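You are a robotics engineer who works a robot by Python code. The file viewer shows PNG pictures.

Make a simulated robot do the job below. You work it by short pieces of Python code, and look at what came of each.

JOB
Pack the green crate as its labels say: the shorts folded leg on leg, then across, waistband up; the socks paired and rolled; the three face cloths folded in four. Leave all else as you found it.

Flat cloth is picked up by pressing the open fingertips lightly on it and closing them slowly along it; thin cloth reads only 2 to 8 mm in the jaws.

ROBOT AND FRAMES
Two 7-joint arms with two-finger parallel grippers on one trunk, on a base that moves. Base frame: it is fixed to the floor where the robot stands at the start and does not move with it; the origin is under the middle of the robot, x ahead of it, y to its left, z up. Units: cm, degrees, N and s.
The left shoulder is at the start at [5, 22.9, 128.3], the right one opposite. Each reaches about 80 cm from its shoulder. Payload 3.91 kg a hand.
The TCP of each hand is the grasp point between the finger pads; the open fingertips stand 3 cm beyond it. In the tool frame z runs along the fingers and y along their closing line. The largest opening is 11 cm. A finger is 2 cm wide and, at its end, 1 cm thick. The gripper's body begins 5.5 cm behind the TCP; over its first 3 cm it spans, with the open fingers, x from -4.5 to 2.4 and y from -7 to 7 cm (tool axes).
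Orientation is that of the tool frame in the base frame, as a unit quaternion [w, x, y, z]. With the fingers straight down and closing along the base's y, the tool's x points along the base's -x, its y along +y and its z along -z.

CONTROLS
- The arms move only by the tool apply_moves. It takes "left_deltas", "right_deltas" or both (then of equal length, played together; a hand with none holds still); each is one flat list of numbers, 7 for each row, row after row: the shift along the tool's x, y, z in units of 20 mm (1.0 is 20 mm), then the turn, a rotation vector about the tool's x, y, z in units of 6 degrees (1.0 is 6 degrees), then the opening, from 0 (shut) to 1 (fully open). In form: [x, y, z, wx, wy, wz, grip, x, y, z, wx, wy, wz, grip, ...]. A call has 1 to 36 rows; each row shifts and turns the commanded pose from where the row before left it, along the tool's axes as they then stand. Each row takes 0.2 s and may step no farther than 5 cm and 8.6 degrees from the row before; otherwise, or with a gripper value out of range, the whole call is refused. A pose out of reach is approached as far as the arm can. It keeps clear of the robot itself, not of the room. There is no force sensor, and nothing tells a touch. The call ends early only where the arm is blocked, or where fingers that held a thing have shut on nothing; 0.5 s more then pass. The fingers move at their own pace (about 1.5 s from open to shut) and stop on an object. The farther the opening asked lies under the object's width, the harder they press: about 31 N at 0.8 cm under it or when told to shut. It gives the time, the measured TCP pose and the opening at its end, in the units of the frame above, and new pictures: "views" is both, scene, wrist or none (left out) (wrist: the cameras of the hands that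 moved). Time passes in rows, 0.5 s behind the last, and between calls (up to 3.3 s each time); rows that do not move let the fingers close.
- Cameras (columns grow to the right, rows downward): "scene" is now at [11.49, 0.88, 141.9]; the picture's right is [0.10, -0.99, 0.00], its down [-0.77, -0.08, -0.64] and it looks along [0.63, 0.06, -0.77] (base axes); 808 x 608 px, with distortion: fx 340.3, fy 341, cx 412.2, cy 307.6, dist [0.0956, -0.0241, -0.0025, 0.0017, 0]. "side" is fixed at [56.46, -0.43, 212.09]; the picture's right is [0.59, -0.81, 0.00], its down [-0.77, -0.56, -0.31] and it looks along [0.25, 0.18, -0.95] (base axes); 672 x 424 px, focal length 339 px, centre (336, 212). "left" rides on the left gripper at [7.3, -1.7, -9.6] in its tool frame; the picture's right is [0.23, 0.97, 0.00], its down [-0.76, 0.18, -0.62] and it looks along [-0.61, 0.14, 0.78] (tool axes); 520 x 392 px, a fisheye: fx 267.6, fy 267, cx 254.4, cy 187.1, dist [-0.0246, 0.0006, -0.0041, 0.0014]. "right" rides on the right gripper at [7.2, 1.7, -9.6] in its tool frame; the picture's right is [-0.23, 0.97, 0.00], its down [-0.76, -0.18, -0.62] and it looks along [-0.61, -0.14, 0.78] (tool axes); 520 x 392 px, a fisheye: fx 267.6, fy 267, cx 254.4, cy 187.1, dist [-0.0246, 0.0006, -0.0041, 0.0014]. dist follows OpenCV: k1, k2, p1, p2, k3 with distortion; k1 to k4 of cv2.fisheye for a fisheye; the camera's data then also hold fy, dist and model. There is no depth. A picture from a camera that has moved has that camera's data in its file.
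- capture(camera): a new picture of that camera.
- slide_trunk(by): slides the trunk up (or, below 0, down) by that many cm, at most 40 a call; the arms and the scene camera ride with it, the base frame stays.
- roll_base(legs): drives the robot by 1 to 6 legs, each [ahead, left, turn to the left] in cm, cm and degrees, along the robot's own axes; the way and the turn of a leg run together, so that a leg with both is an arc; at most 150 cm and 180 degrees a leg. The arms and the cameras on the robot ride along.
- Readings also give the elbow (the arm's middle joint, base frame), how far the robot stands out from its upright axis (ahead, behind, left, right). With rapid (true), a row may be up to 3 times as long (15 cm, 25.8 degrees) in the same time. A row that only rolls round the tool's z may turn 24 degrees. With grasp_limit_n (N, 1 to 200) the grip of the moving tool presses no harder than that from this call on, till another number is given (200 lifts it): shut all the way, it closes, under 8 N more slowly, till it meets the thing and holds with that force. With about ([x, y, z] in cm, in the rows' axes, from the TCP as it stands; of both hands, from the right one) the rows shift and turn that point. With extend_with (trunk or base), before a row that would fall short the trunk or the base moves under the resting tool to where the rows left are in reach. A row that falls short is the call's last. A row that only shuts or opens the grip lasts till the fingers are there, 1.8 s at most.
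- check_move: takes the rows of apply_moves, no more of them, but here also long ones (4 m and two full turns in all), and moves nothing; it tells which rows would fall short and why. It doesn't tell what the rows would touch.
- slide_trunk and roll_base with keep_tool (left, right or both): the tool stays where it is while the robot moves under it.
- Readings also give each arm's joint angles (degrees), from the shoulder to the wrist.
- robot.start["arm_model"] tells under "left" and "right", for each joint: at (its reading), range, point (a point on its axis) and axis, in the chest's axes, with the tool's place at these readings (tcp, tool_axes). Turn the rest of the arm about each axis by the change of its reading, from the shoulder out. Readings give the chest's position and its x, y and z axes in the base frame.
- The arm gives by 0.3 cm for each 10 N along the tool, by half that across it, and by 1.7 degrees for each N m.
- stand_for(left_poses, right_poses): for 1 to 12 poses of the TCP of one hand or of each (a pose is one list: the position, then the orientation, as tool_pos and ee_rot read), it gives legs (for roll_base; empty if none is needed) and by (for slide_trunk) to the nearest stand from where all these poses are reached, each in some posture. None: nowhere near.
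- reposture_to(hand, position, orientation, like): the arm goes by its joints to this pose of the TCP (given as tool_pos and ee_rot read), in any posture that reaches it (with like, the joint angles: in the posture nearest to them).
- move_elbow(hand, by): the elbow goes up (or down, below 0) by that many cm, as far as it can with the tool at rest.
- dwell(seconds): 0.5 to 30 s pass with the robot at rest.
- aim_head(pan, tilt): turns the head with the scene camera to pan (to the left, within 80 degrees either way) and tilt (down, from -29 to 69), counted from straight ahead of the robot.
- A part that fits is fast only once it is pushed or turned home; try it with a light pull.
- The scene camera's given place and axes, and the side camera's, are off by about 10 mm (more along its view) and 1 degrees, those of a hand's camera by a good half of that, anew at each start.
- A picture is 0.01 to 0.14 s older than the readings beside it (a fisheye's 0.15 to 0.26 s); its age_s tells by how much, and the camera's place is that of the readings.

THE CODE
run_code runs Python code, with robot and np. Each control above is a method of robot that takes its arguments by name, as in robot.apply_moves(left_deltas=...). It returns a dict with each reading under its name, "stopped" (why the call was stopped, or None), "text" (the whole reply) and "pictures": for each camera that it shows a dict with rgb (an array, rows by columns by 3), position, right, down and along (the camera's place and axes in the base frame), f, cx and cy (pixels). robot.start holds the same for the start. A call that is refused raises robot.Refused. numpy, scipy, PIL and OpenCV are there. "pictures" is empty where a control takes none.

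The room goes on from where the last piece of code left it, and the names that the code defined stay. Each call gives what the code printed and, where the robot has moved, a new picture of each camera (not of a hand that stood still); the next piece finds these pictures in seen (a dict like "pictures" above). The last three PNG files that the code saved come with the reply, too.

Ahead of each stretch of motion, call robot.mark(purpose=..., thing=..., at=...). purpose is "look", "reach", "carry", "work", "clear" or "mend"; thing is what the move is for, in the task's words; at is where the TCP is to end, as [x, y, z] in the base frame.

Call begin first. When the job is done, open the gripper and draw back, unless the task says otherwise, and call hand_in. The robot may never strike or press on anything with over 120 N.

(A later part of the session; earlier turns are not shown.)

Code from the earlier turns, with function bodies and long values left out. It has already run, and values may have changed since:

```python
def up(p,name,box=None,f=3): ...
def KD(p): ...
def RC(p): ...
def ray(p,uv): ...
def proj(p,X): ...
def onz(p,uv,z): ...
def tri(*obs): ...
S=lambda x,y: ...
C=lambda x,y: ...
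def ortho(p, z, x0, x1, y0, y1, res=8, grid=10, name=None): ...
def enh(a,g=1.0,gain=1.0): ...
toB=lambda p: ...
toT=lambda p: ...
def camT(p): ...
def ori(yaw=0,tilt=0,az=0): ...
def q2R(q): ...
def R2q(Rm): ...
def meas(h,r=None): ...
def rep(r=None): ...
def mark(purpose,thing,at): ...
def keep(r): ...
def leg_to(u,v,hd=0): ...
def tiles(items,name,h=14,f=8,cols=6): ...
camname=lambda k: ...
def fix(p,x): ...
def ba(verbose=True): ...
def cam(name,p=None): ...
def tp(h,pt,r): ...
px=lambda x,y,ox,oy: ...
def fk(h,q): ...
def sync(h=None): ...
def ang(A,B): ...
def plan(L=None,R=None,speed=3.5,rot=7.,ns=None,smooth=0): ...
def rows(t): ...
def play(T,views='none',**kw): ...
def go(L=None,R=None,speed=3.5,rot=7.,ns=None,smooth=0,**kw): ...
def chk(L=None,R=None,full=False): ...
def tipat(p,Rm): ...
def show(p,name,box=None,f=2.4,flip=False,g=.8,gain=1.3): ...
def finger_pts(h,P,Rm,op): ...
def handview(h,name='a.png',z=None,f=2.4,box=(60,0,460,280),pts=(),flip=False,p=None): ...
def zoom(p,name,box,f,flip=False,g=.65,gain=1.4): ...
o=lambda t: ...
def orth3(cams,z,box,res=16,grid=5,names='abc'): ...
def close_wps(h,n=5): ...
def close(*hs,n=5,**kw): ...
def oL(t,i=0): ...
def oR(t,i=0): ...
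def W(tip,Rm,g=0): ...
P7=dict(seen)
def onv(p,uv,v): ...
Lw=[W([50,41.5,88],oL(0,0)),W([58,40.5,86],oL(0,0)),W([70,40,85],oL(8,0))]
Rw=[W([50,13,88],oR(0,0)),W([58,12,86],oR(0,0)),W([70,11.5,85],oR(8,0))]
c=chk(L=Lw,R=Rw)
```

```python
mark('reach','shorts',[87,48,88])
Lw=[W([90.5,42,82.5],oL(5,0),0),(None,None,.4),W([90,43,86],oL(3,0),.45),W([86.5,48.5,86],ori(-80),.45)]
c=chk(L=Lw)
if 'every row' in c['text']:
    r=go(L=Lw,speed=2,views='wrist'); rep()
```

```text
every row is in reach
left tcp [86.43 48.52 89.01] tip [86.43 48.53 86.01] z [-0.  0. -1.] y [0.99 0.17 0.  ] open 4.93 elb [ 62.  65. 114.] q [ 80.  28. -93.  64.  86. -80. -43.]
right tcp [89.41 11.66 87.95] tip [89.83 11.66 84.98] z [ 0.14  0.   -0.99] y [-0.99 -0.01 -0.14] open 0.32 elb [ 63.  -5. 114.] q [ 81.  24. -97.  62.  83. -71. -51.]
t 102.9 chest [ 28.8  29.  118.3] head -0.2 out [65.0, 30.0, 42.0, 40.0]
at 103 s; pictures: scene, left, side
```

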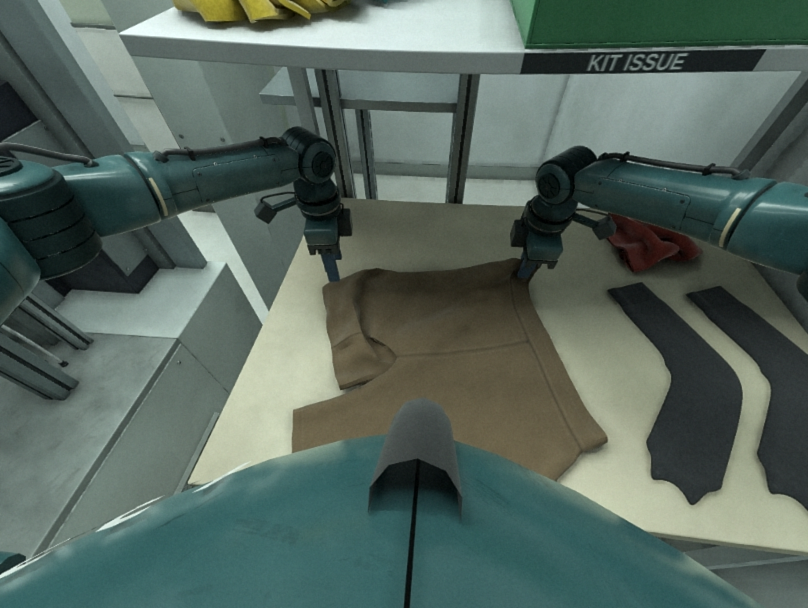

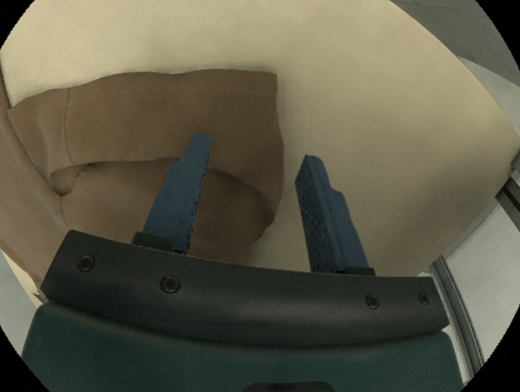

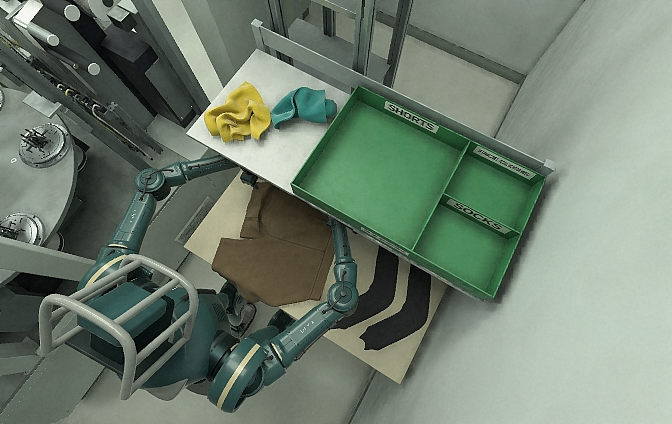

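```python
P9=dict(seen)
orth3([cam('left'),cam('scene')],80.8,(60,100,25,62),24)
zoom(P9['left'],'c.png',(0,40,340,280),3.5,False,.65,1.4)
print(tri((cam('left'),(277,73)),(cam('scene'),(323,286))))
```

```text
(array([86.58, 51.97, 80.11]), [array([1., 3.]), array([-0.9,  0.6])])
at 103 s; pictures: a.png, b.png, c.png
```

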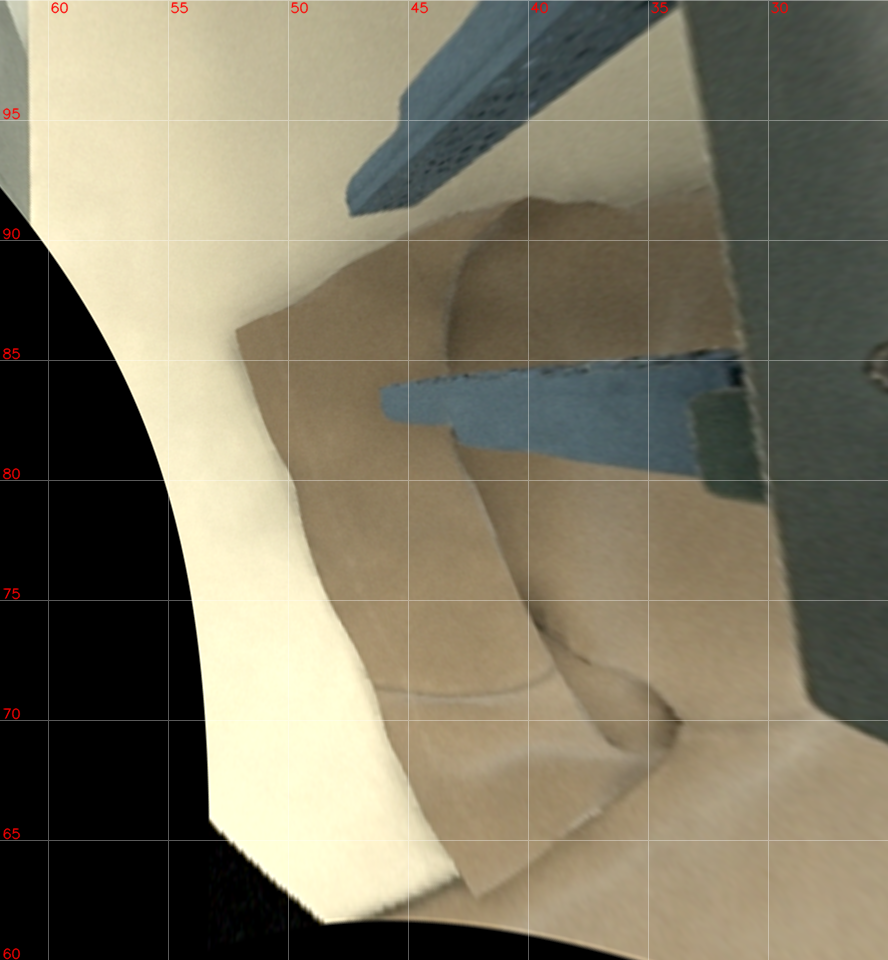

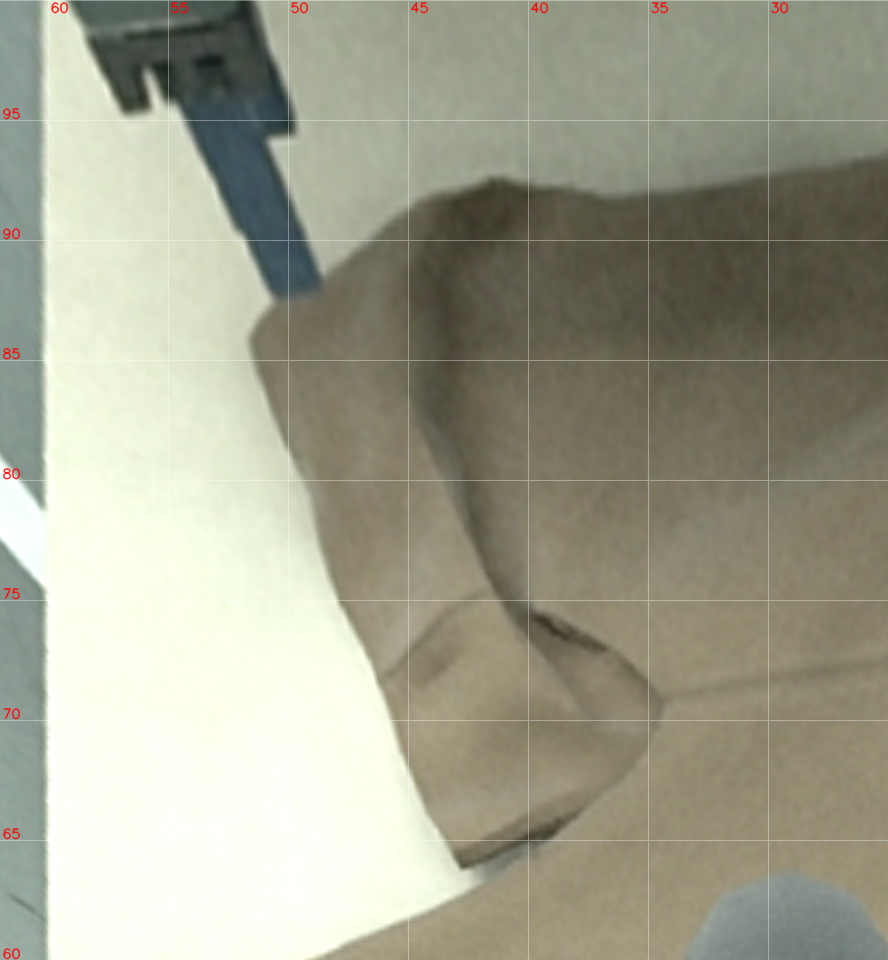

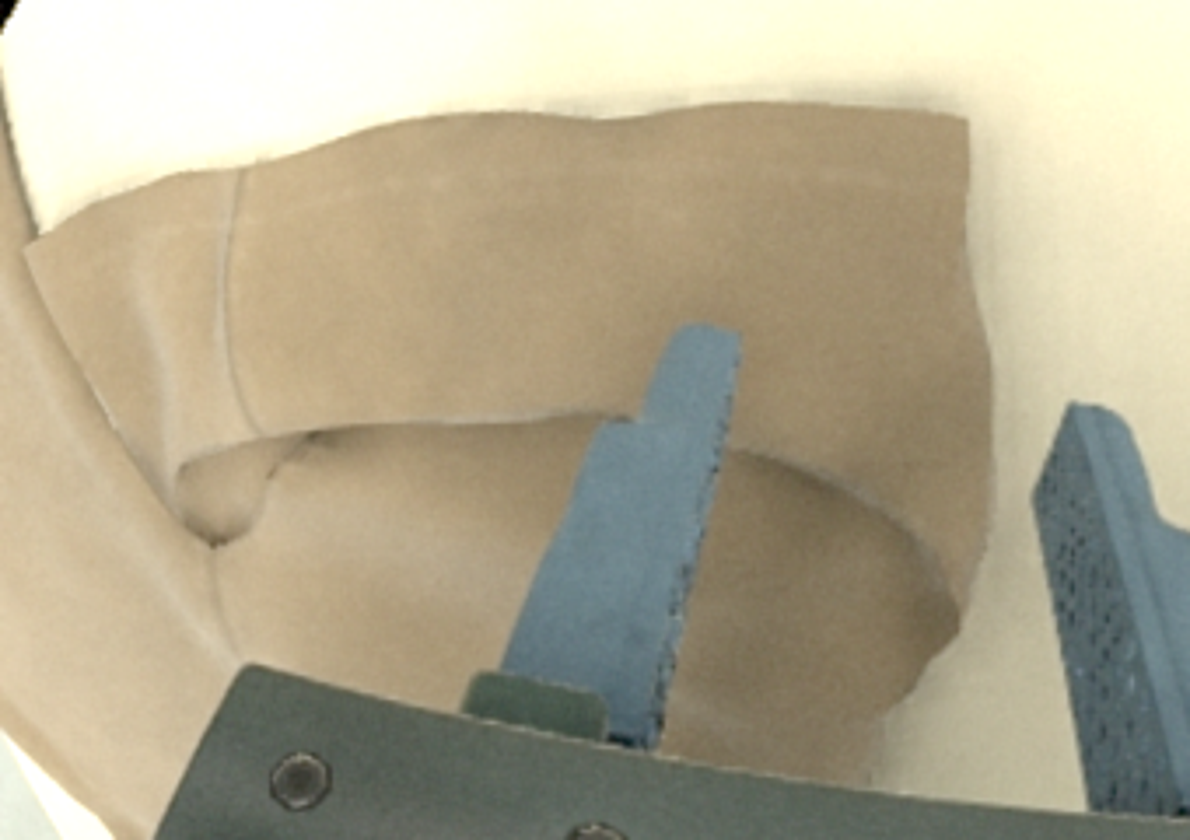

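```python
RL=ori(-63)
mark('reach','shorts',[85.9,48.7,83.3])
r=go(L=[([85.9,48.7,85],RL,.52),([85.9,48.7,83.25],RL,.52)],speed=[2,.9],views='wrist'); rep()
show(r['pictures']['left'],'a.png',(120,20,400,270),3.5)
r=close('left',views='wrist'); rep()
show(r['pictures']['left'],'b.png',(120,20,400,270),3.5)
```

```text
left tcp [85.84 48.7  83.66] tip [85.83 48.7  80.66] z [-0.  0. -1.] y [ 0.89  0.45 -0.  ] open 5.77 elb [ 61.  64. 111.] q [ 75.  26. -93.  61.  83. -75. -28.]
right tcp [89.35 11.65 88.03] tip [89.77 11.65 85.06] z [ 0.14  0.   -0.99] y [-0.99 -0.01 -0.14] open 0.32 elb [ 63.  -5. 114.] q [ 81.  24. -97.  62.  83. -71. -51.]
t 104.3 chest [ 28.7  29.  118.3] head -0.2 out [65.0, 30.0, 41.0, 40.0]
left tcp [85.84 48.59 83.66] tip [85.84 48.57 80.66] z [-0. -0. -1.] y [ 0.89  0.45 -0.  ] open 0.55 elb [ 61.  64. 111.] q [ 75.  27. -93.  61.  82. -75. -27.]
right tcp [89.36 11.66 87.99] tip [89.78 11.66 85.02] z [ 0.14  0.   -0.99] y [-0.99 -0.01 -0.14] open 0.32 elb [ 63.  -5. 114.] q [ 81.  24. -97.  62.  83. -71. -51.]
t 111.7 chest [ 28.7  29.  118.3] head -0.2 out [65.0, 30.0, 41.0, 40.0]
at 112 s; pictures: scene, left, side, a.png, b.png
```

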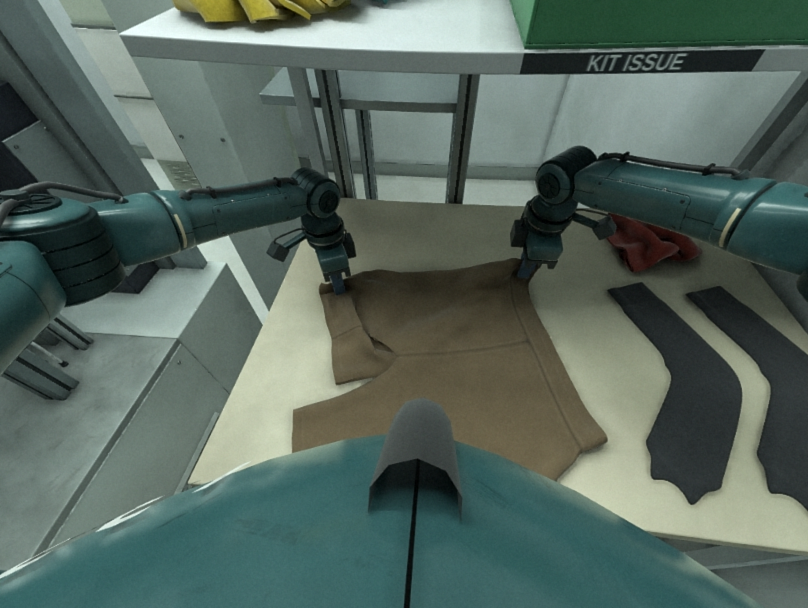

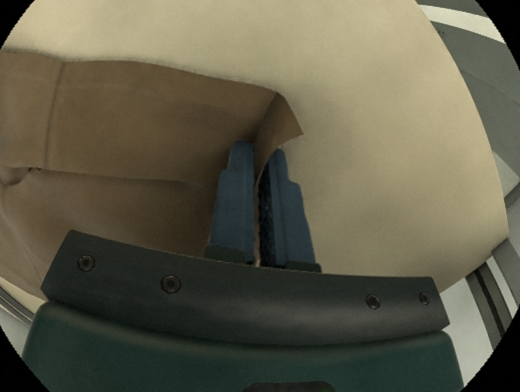

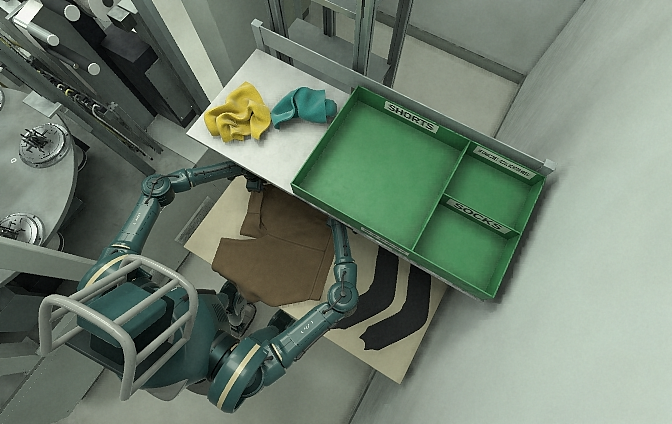

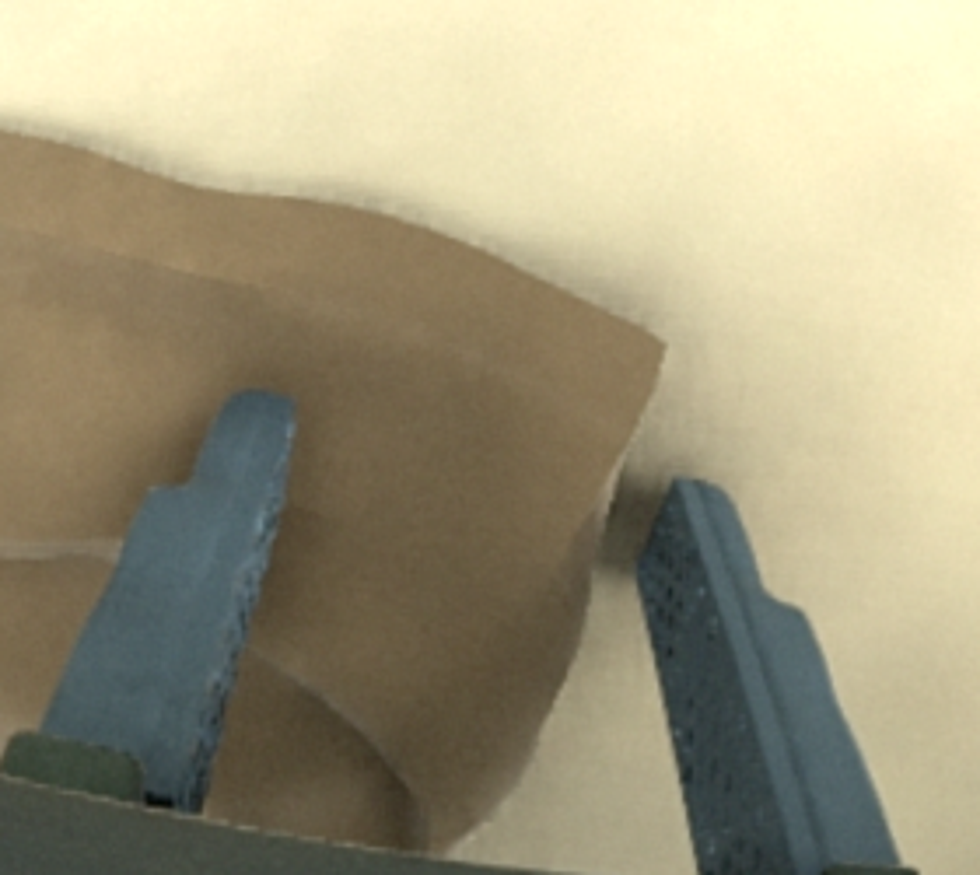

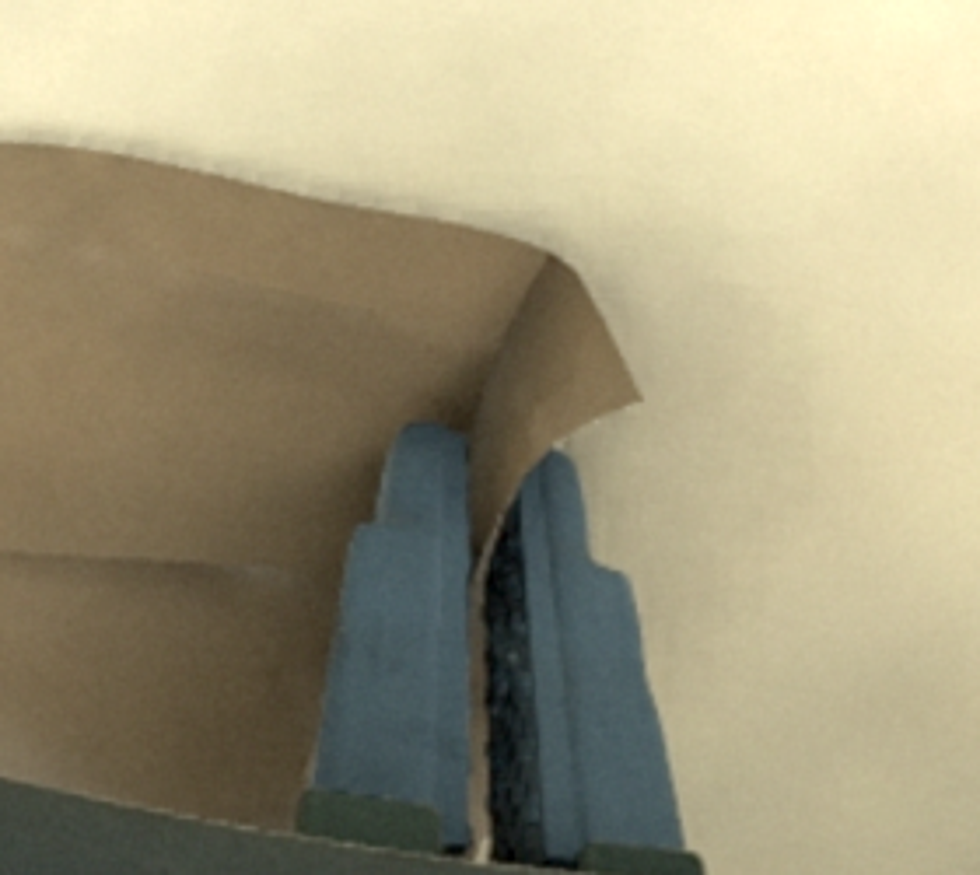

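```python
def oy(yaw,t): return ori(yaw,t,0)
Lw=[W([88,51.5,86],oy(-70,8)),W([96,52.3,88],oy(-82,28)),W([103,50.5,88],oy(-90,42))]
Rw=[W([90,11.6,86],oy(90,10)),W([92,11.2,87],oy(90,18)),W([94,10,87],oy(90,24))]
c=chk(L=Lw,R=Rw)
if 'every row' in c['text']:
    mark('work','shorts',Lw[-1][0])
    r=go(L=Lw,R=Rw,speed=2,smooth=2); rep()
    orth3([cam('side'),cam('scene')],80.6,(42,112,-5,62),14)
```

```text
every row is in reach
left tcp [100.89  50.42  90.2 ] tip [102.9   50.41  87.97] z [ 0.67 -0.   -0.74] y [0.74 0.   0.67] open 0.49 elb [ 62.  63. 112.] q [ 78.  25. -96.  54.  57. -41. -43.]
right tcp [92.83 10.01 89.76] tip [94.04 10.02 87.02] z [ 0.4   0.   -0.91] y [-0.91 -0.   -0.4 ] open 0.32 elb [ 61.  -7. 114.] q [ 82.  29. -98.  68.  70. -59. -43.]
t 114.6 chest [ 28.8  29.  118.4] head -0.2 out [75.0, 30.0, 40.0, 43.0]
at 115 s; pictures: scene, right, left, side, a.png, b.png
```

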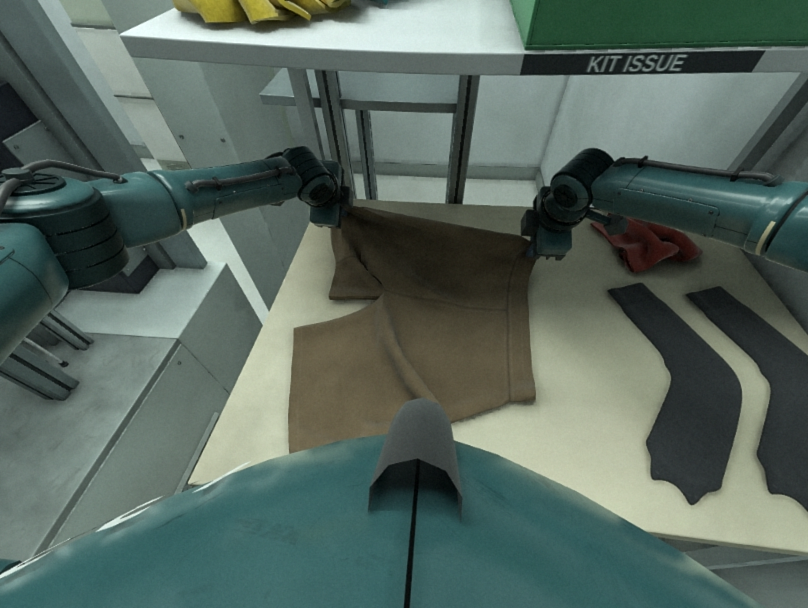

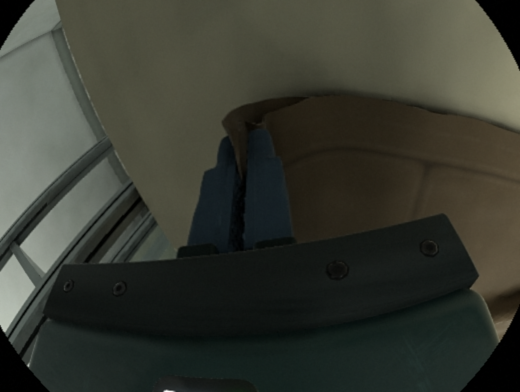

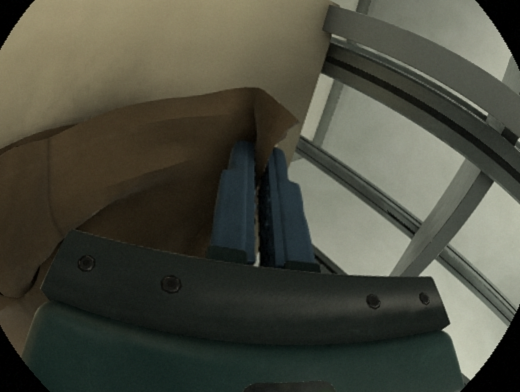

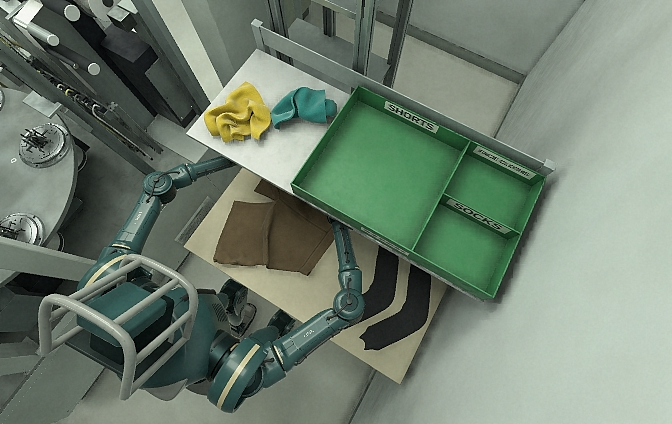

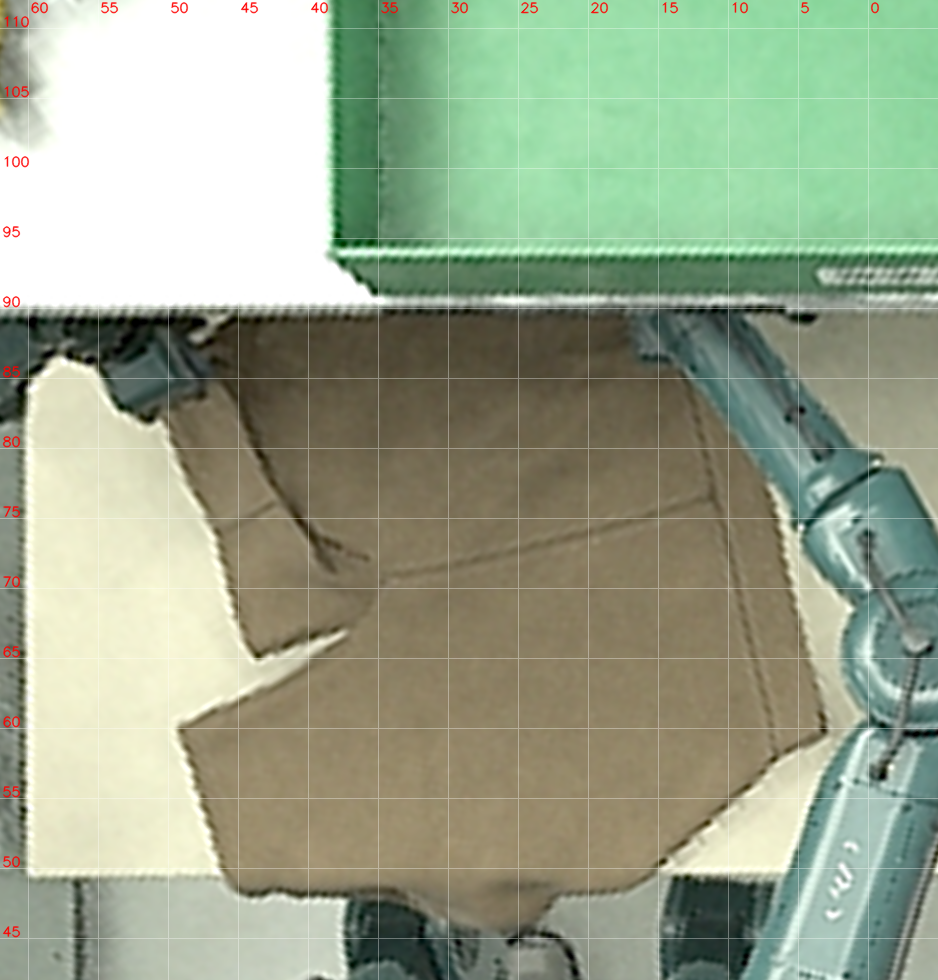

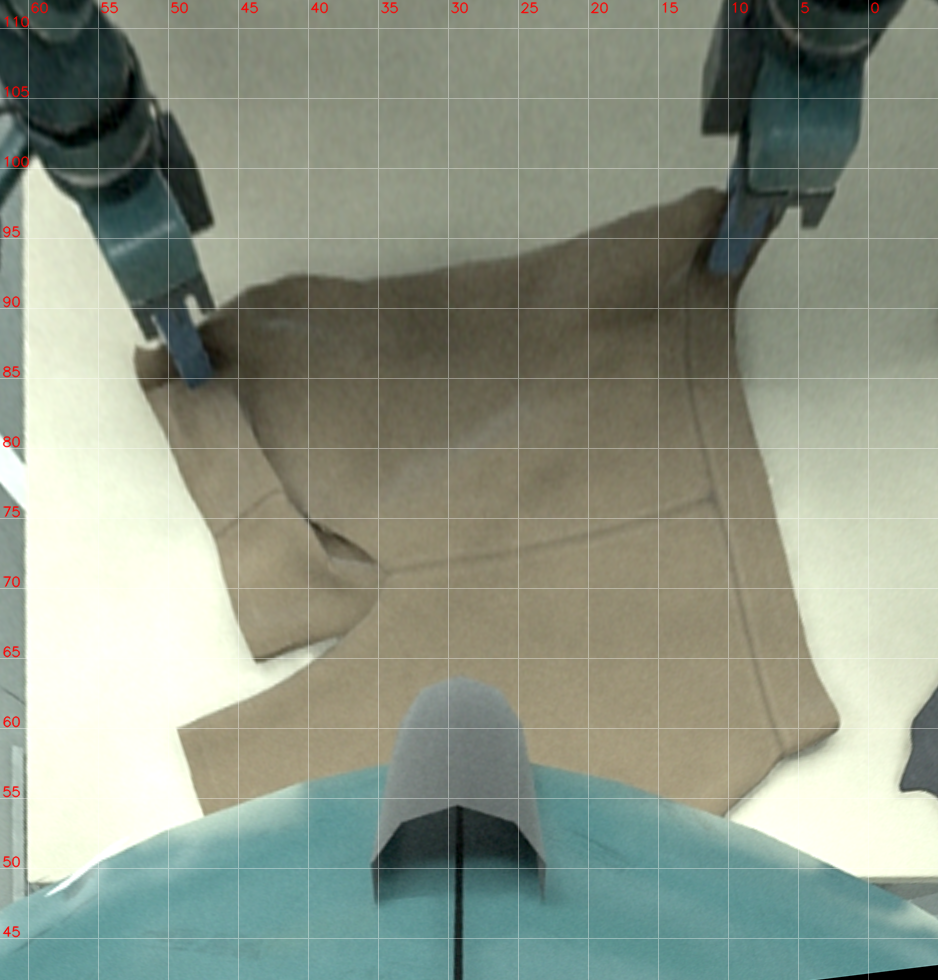

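```python
def snap(n): return cam(n,robot.capture(camera=n)['pictures'][n])
P10=dict(seen)
orth3([cam('side'),cam('scene')],80.6,(42,112,-5,62),14)
zoom(P10['scene'],'c.png',(270,180,570,460),3.6,False,.6,1.4)
```

```text
at 115 s; pictures: a.png, b.png, c.png
```

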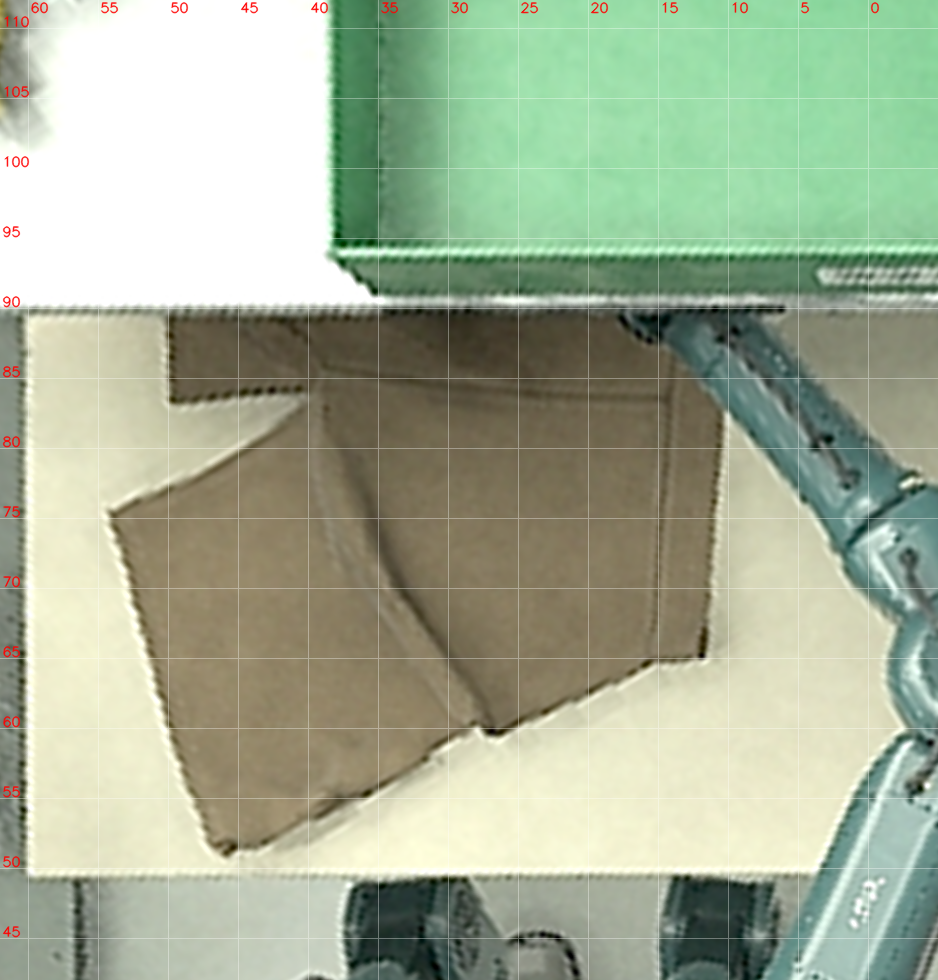

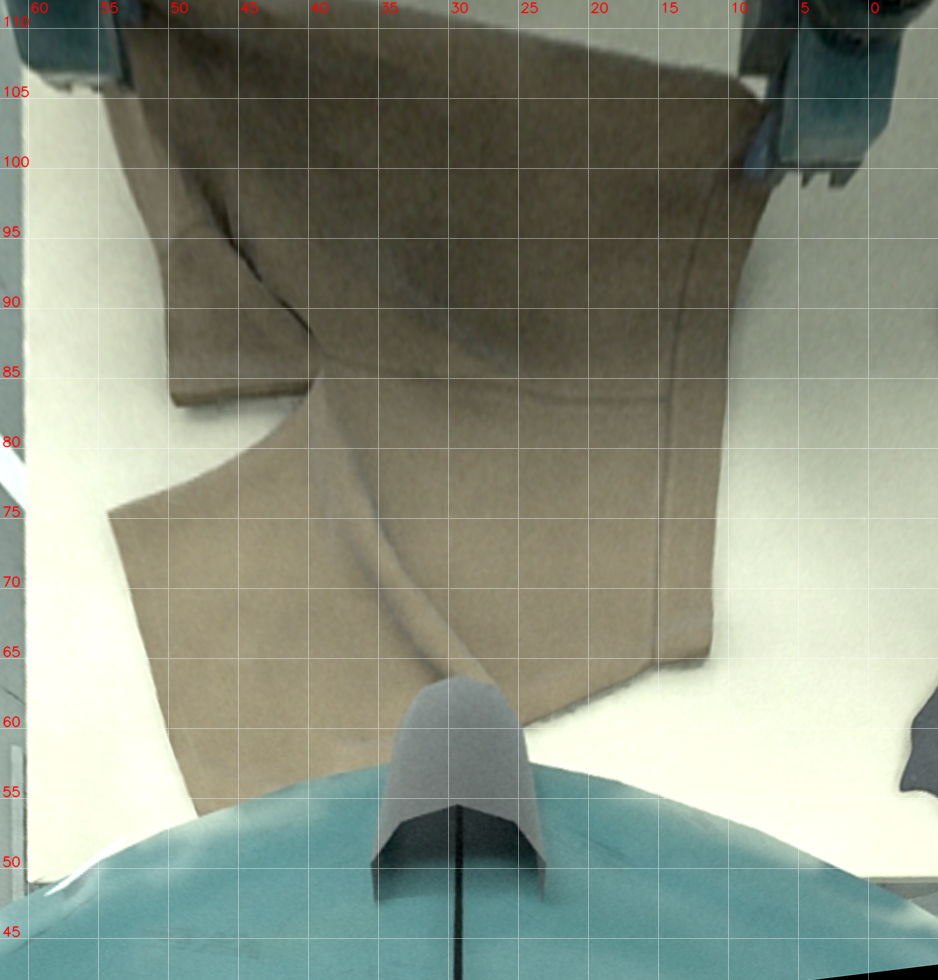

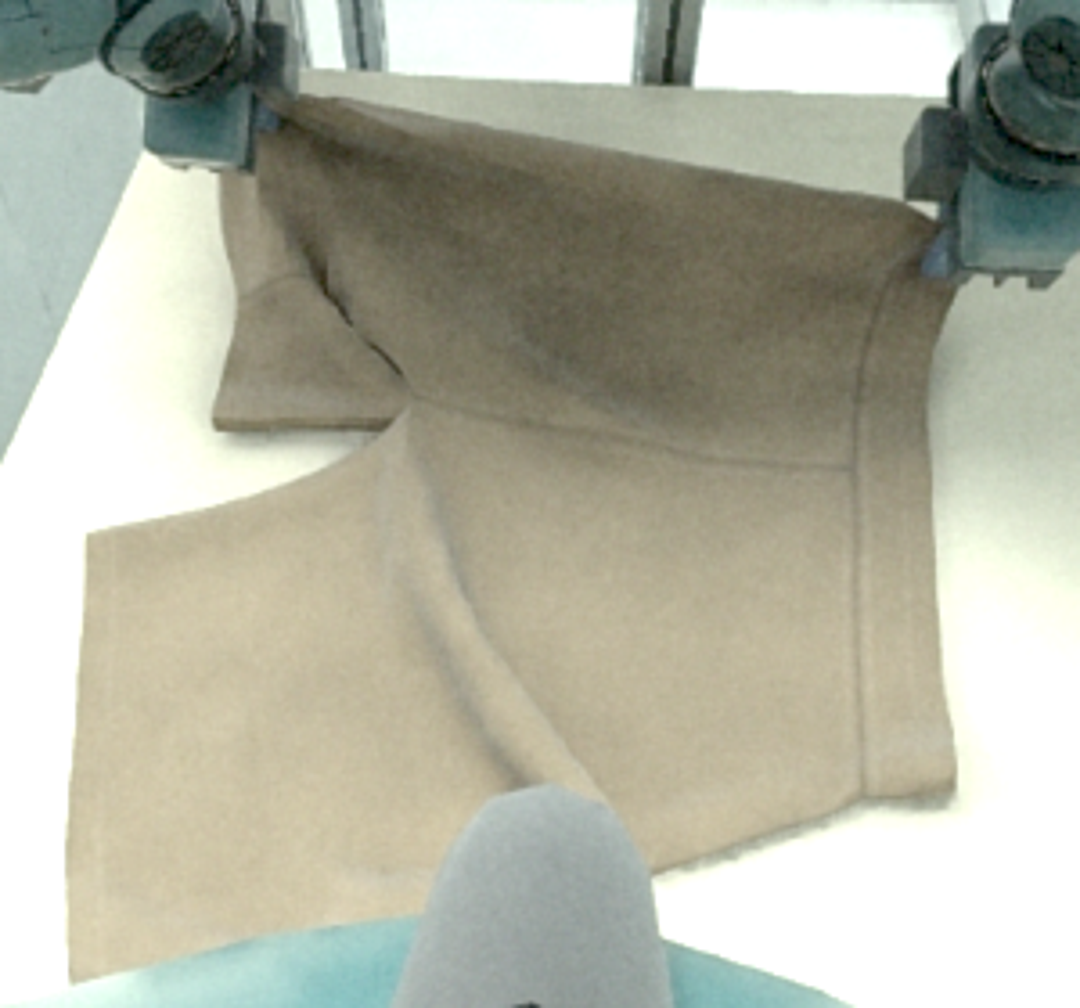

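```python
Lw=[W([102,56,88],oy(-78,42))]
Rw=[W([102.5,14.5,87],oy(100,42))]
c=chk(L=Lw,R=Rw)
if 'every row' in c['text']:
    mark('work','shorts',Lw[-1][0])
    r=go(L=Lw,R=Rw,speed=1.6); rep()
    orth3([snap('side'),snap('scene')],80.6,(42,112,-5,62),14)
```

```text
every row is in reach
left tcp [99.91 55.96 90.19] tip [101.92  55.97  87.96] z [ 0.67  0.   -0.74] y [0.73 0.2  0.66] open 0.49 elb [ 60.  67. 112.] q [ 76.  32. -92.  58.  58. -40. -36.]
right tcp [100.44  14.55  89.24] tip [102.44  14.55  87.01] z [ 0.67  0.   -0.74] y [-0.73 -0.17 -0.66] open 0.32 elb [ 64.  -1. 112.] q [  79.   16. -101.   52.   55.  -43.  -44.]
t 116.5 chest [ 28.8  29.  118.3] head -0.2 out [75.0, 30.0, 44.0, 36.0]
at 117 s; pictures: scene, right, left, side, a.png, b.png
```

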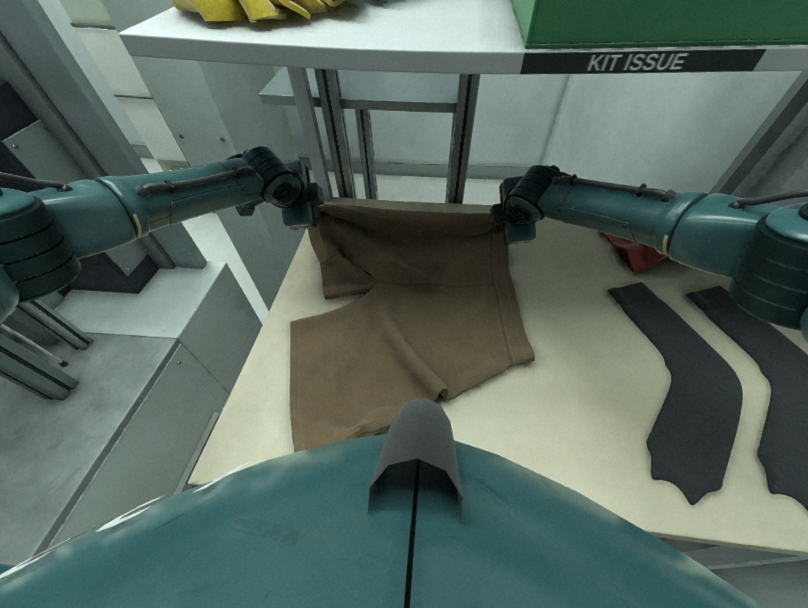

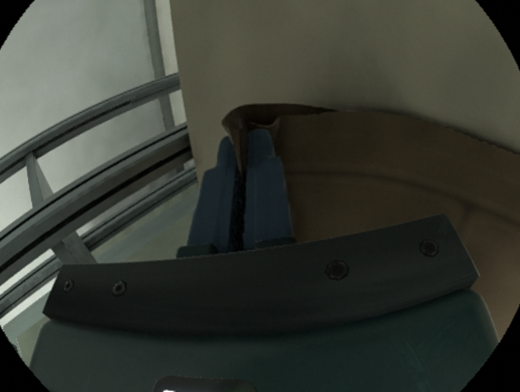

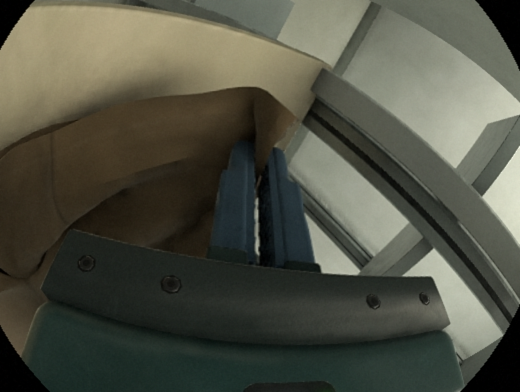

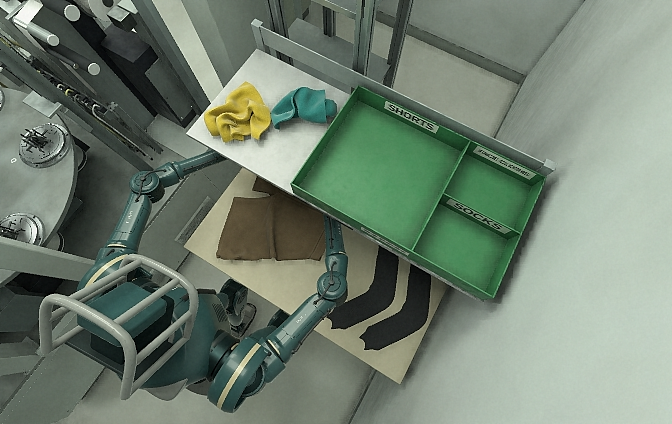

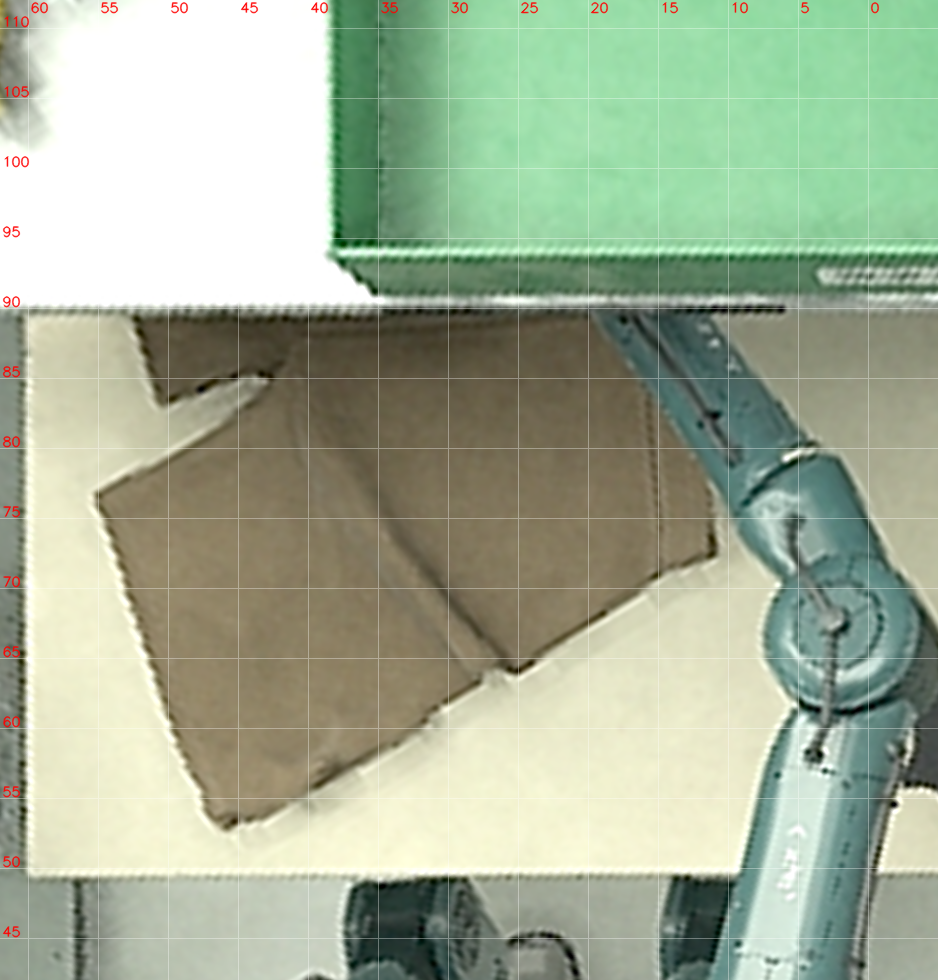

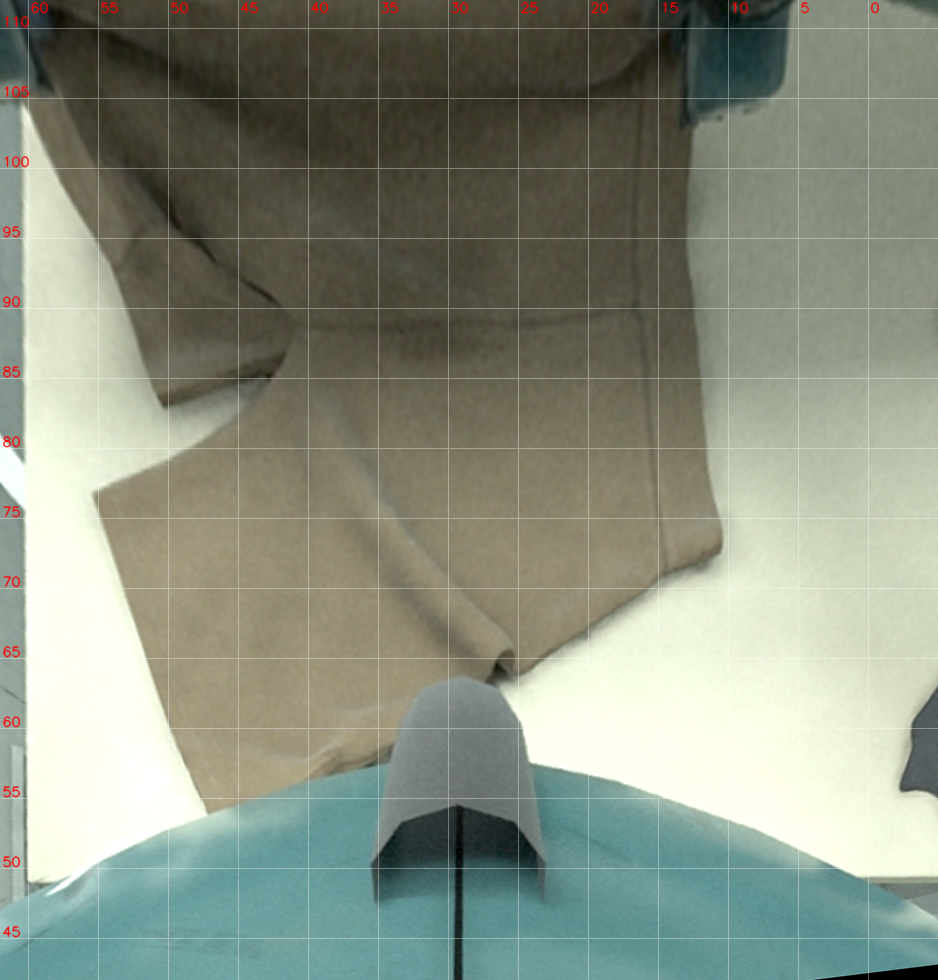

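```python
P11=dict(seen)
zoom(P9['left'],'a.png',(0,70,130,220),7,False,.6,1.5)
zoom(P11['left'],'b.png',(0,70,320,300),3.8,False,.55,1.7)
zoom(P7['scene'],'c.png',(170,30,400,260),4.5,False,.5,1.5)
```

```text
at 117 s; pictures: a.png, b.png, c.png
```

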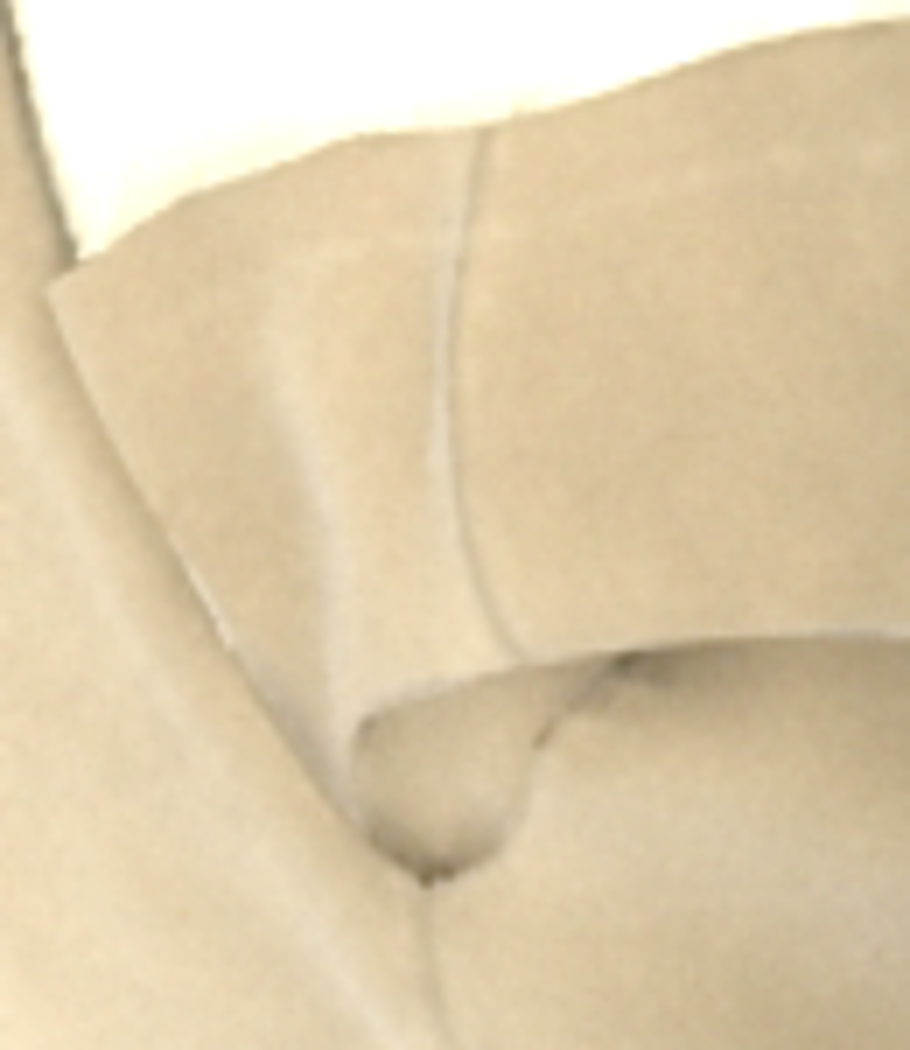

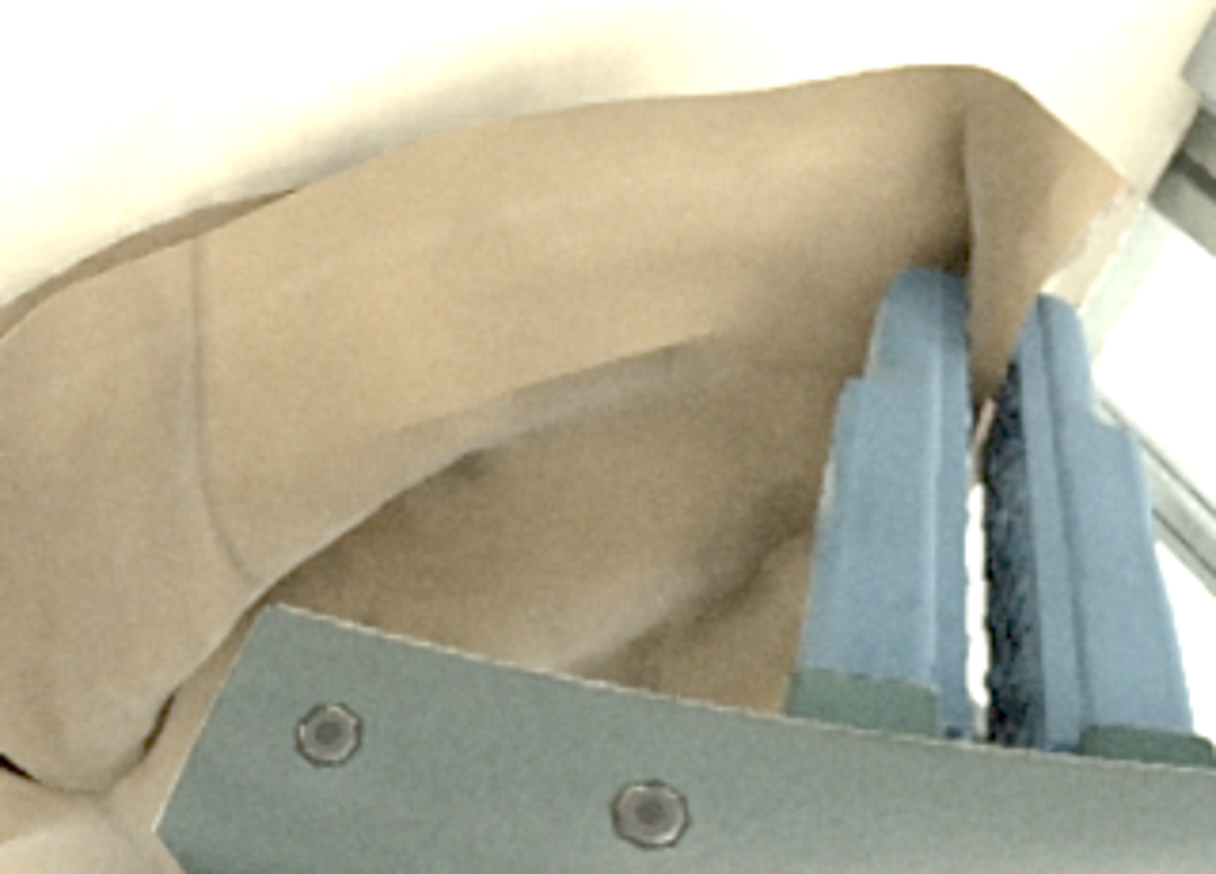

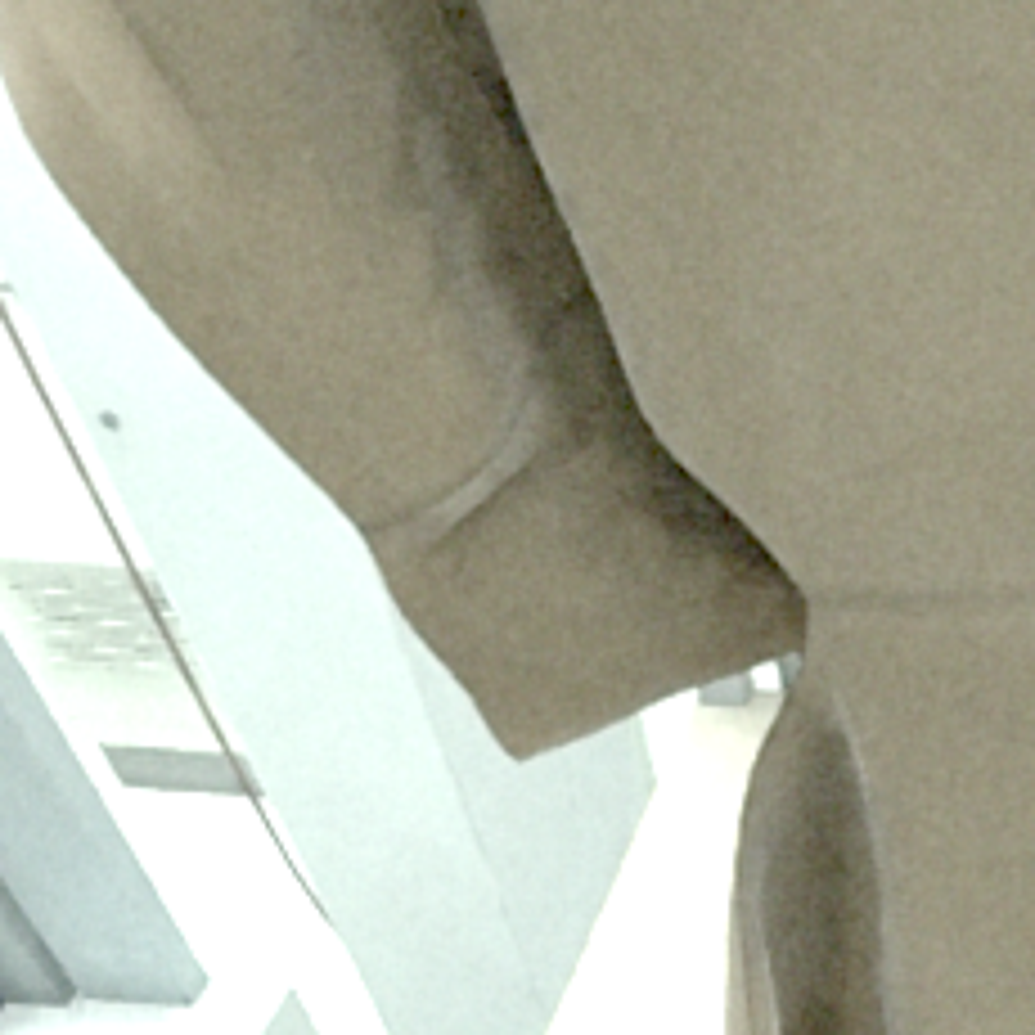

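```python
Lw=[W([95,55.5,94.5],oy(-84,45)),W([85,55,95],oy(-88,45)),W([76,54.3,89.5],oy(-90,45)),W([70.5,53.8,84],oy(-90,45))]
Rw=[W([96,14.2,92.5],oy(96,45)),W([86,13.7,93],oy(93,45)),W([79,13.2,88.5],oy(92,45)),W([75.6,12.9,83.5],oy(92,45))]
c=chk(L=Lw,R=Rw)
if 'every row' in c['text']:
    mark('work','shorts',Lw[-1][0])
    r=go(L=Lw,R=Rw,speed=2,smooth=2); rep()
    orth3([snap('side'),snap('scene')],81,(42,102,-5,62),15)
```

```text
every row is in reach
left tcp [68.3  53.78 86.16] tip [70.42 53.78 84.04] z [ 0.71  0.   -0.71] y [0.71 0.   0.71] open 0.49 elb [ 45.  80. 111.] q [  62.   68. -104.  132.    4.  -64.    4.]
right tcp [73.44 12.94 85.68] tip [75.57 12.95 83.56] z [ 0.71  0.   -0.71] y [-0.71 -0.04 -0.71] open 0.32 elb [ 55. -15. 110.] q [  70.   46. -109.  122.   12.  -72.    8.]
t 121.5 chest [ 28.8  29.  118.3] head -0.2 out [47.0, 30.0, 57.0, 50.0]
at 122 s; pictures: scene, right, left, side, a.png, b.png
```

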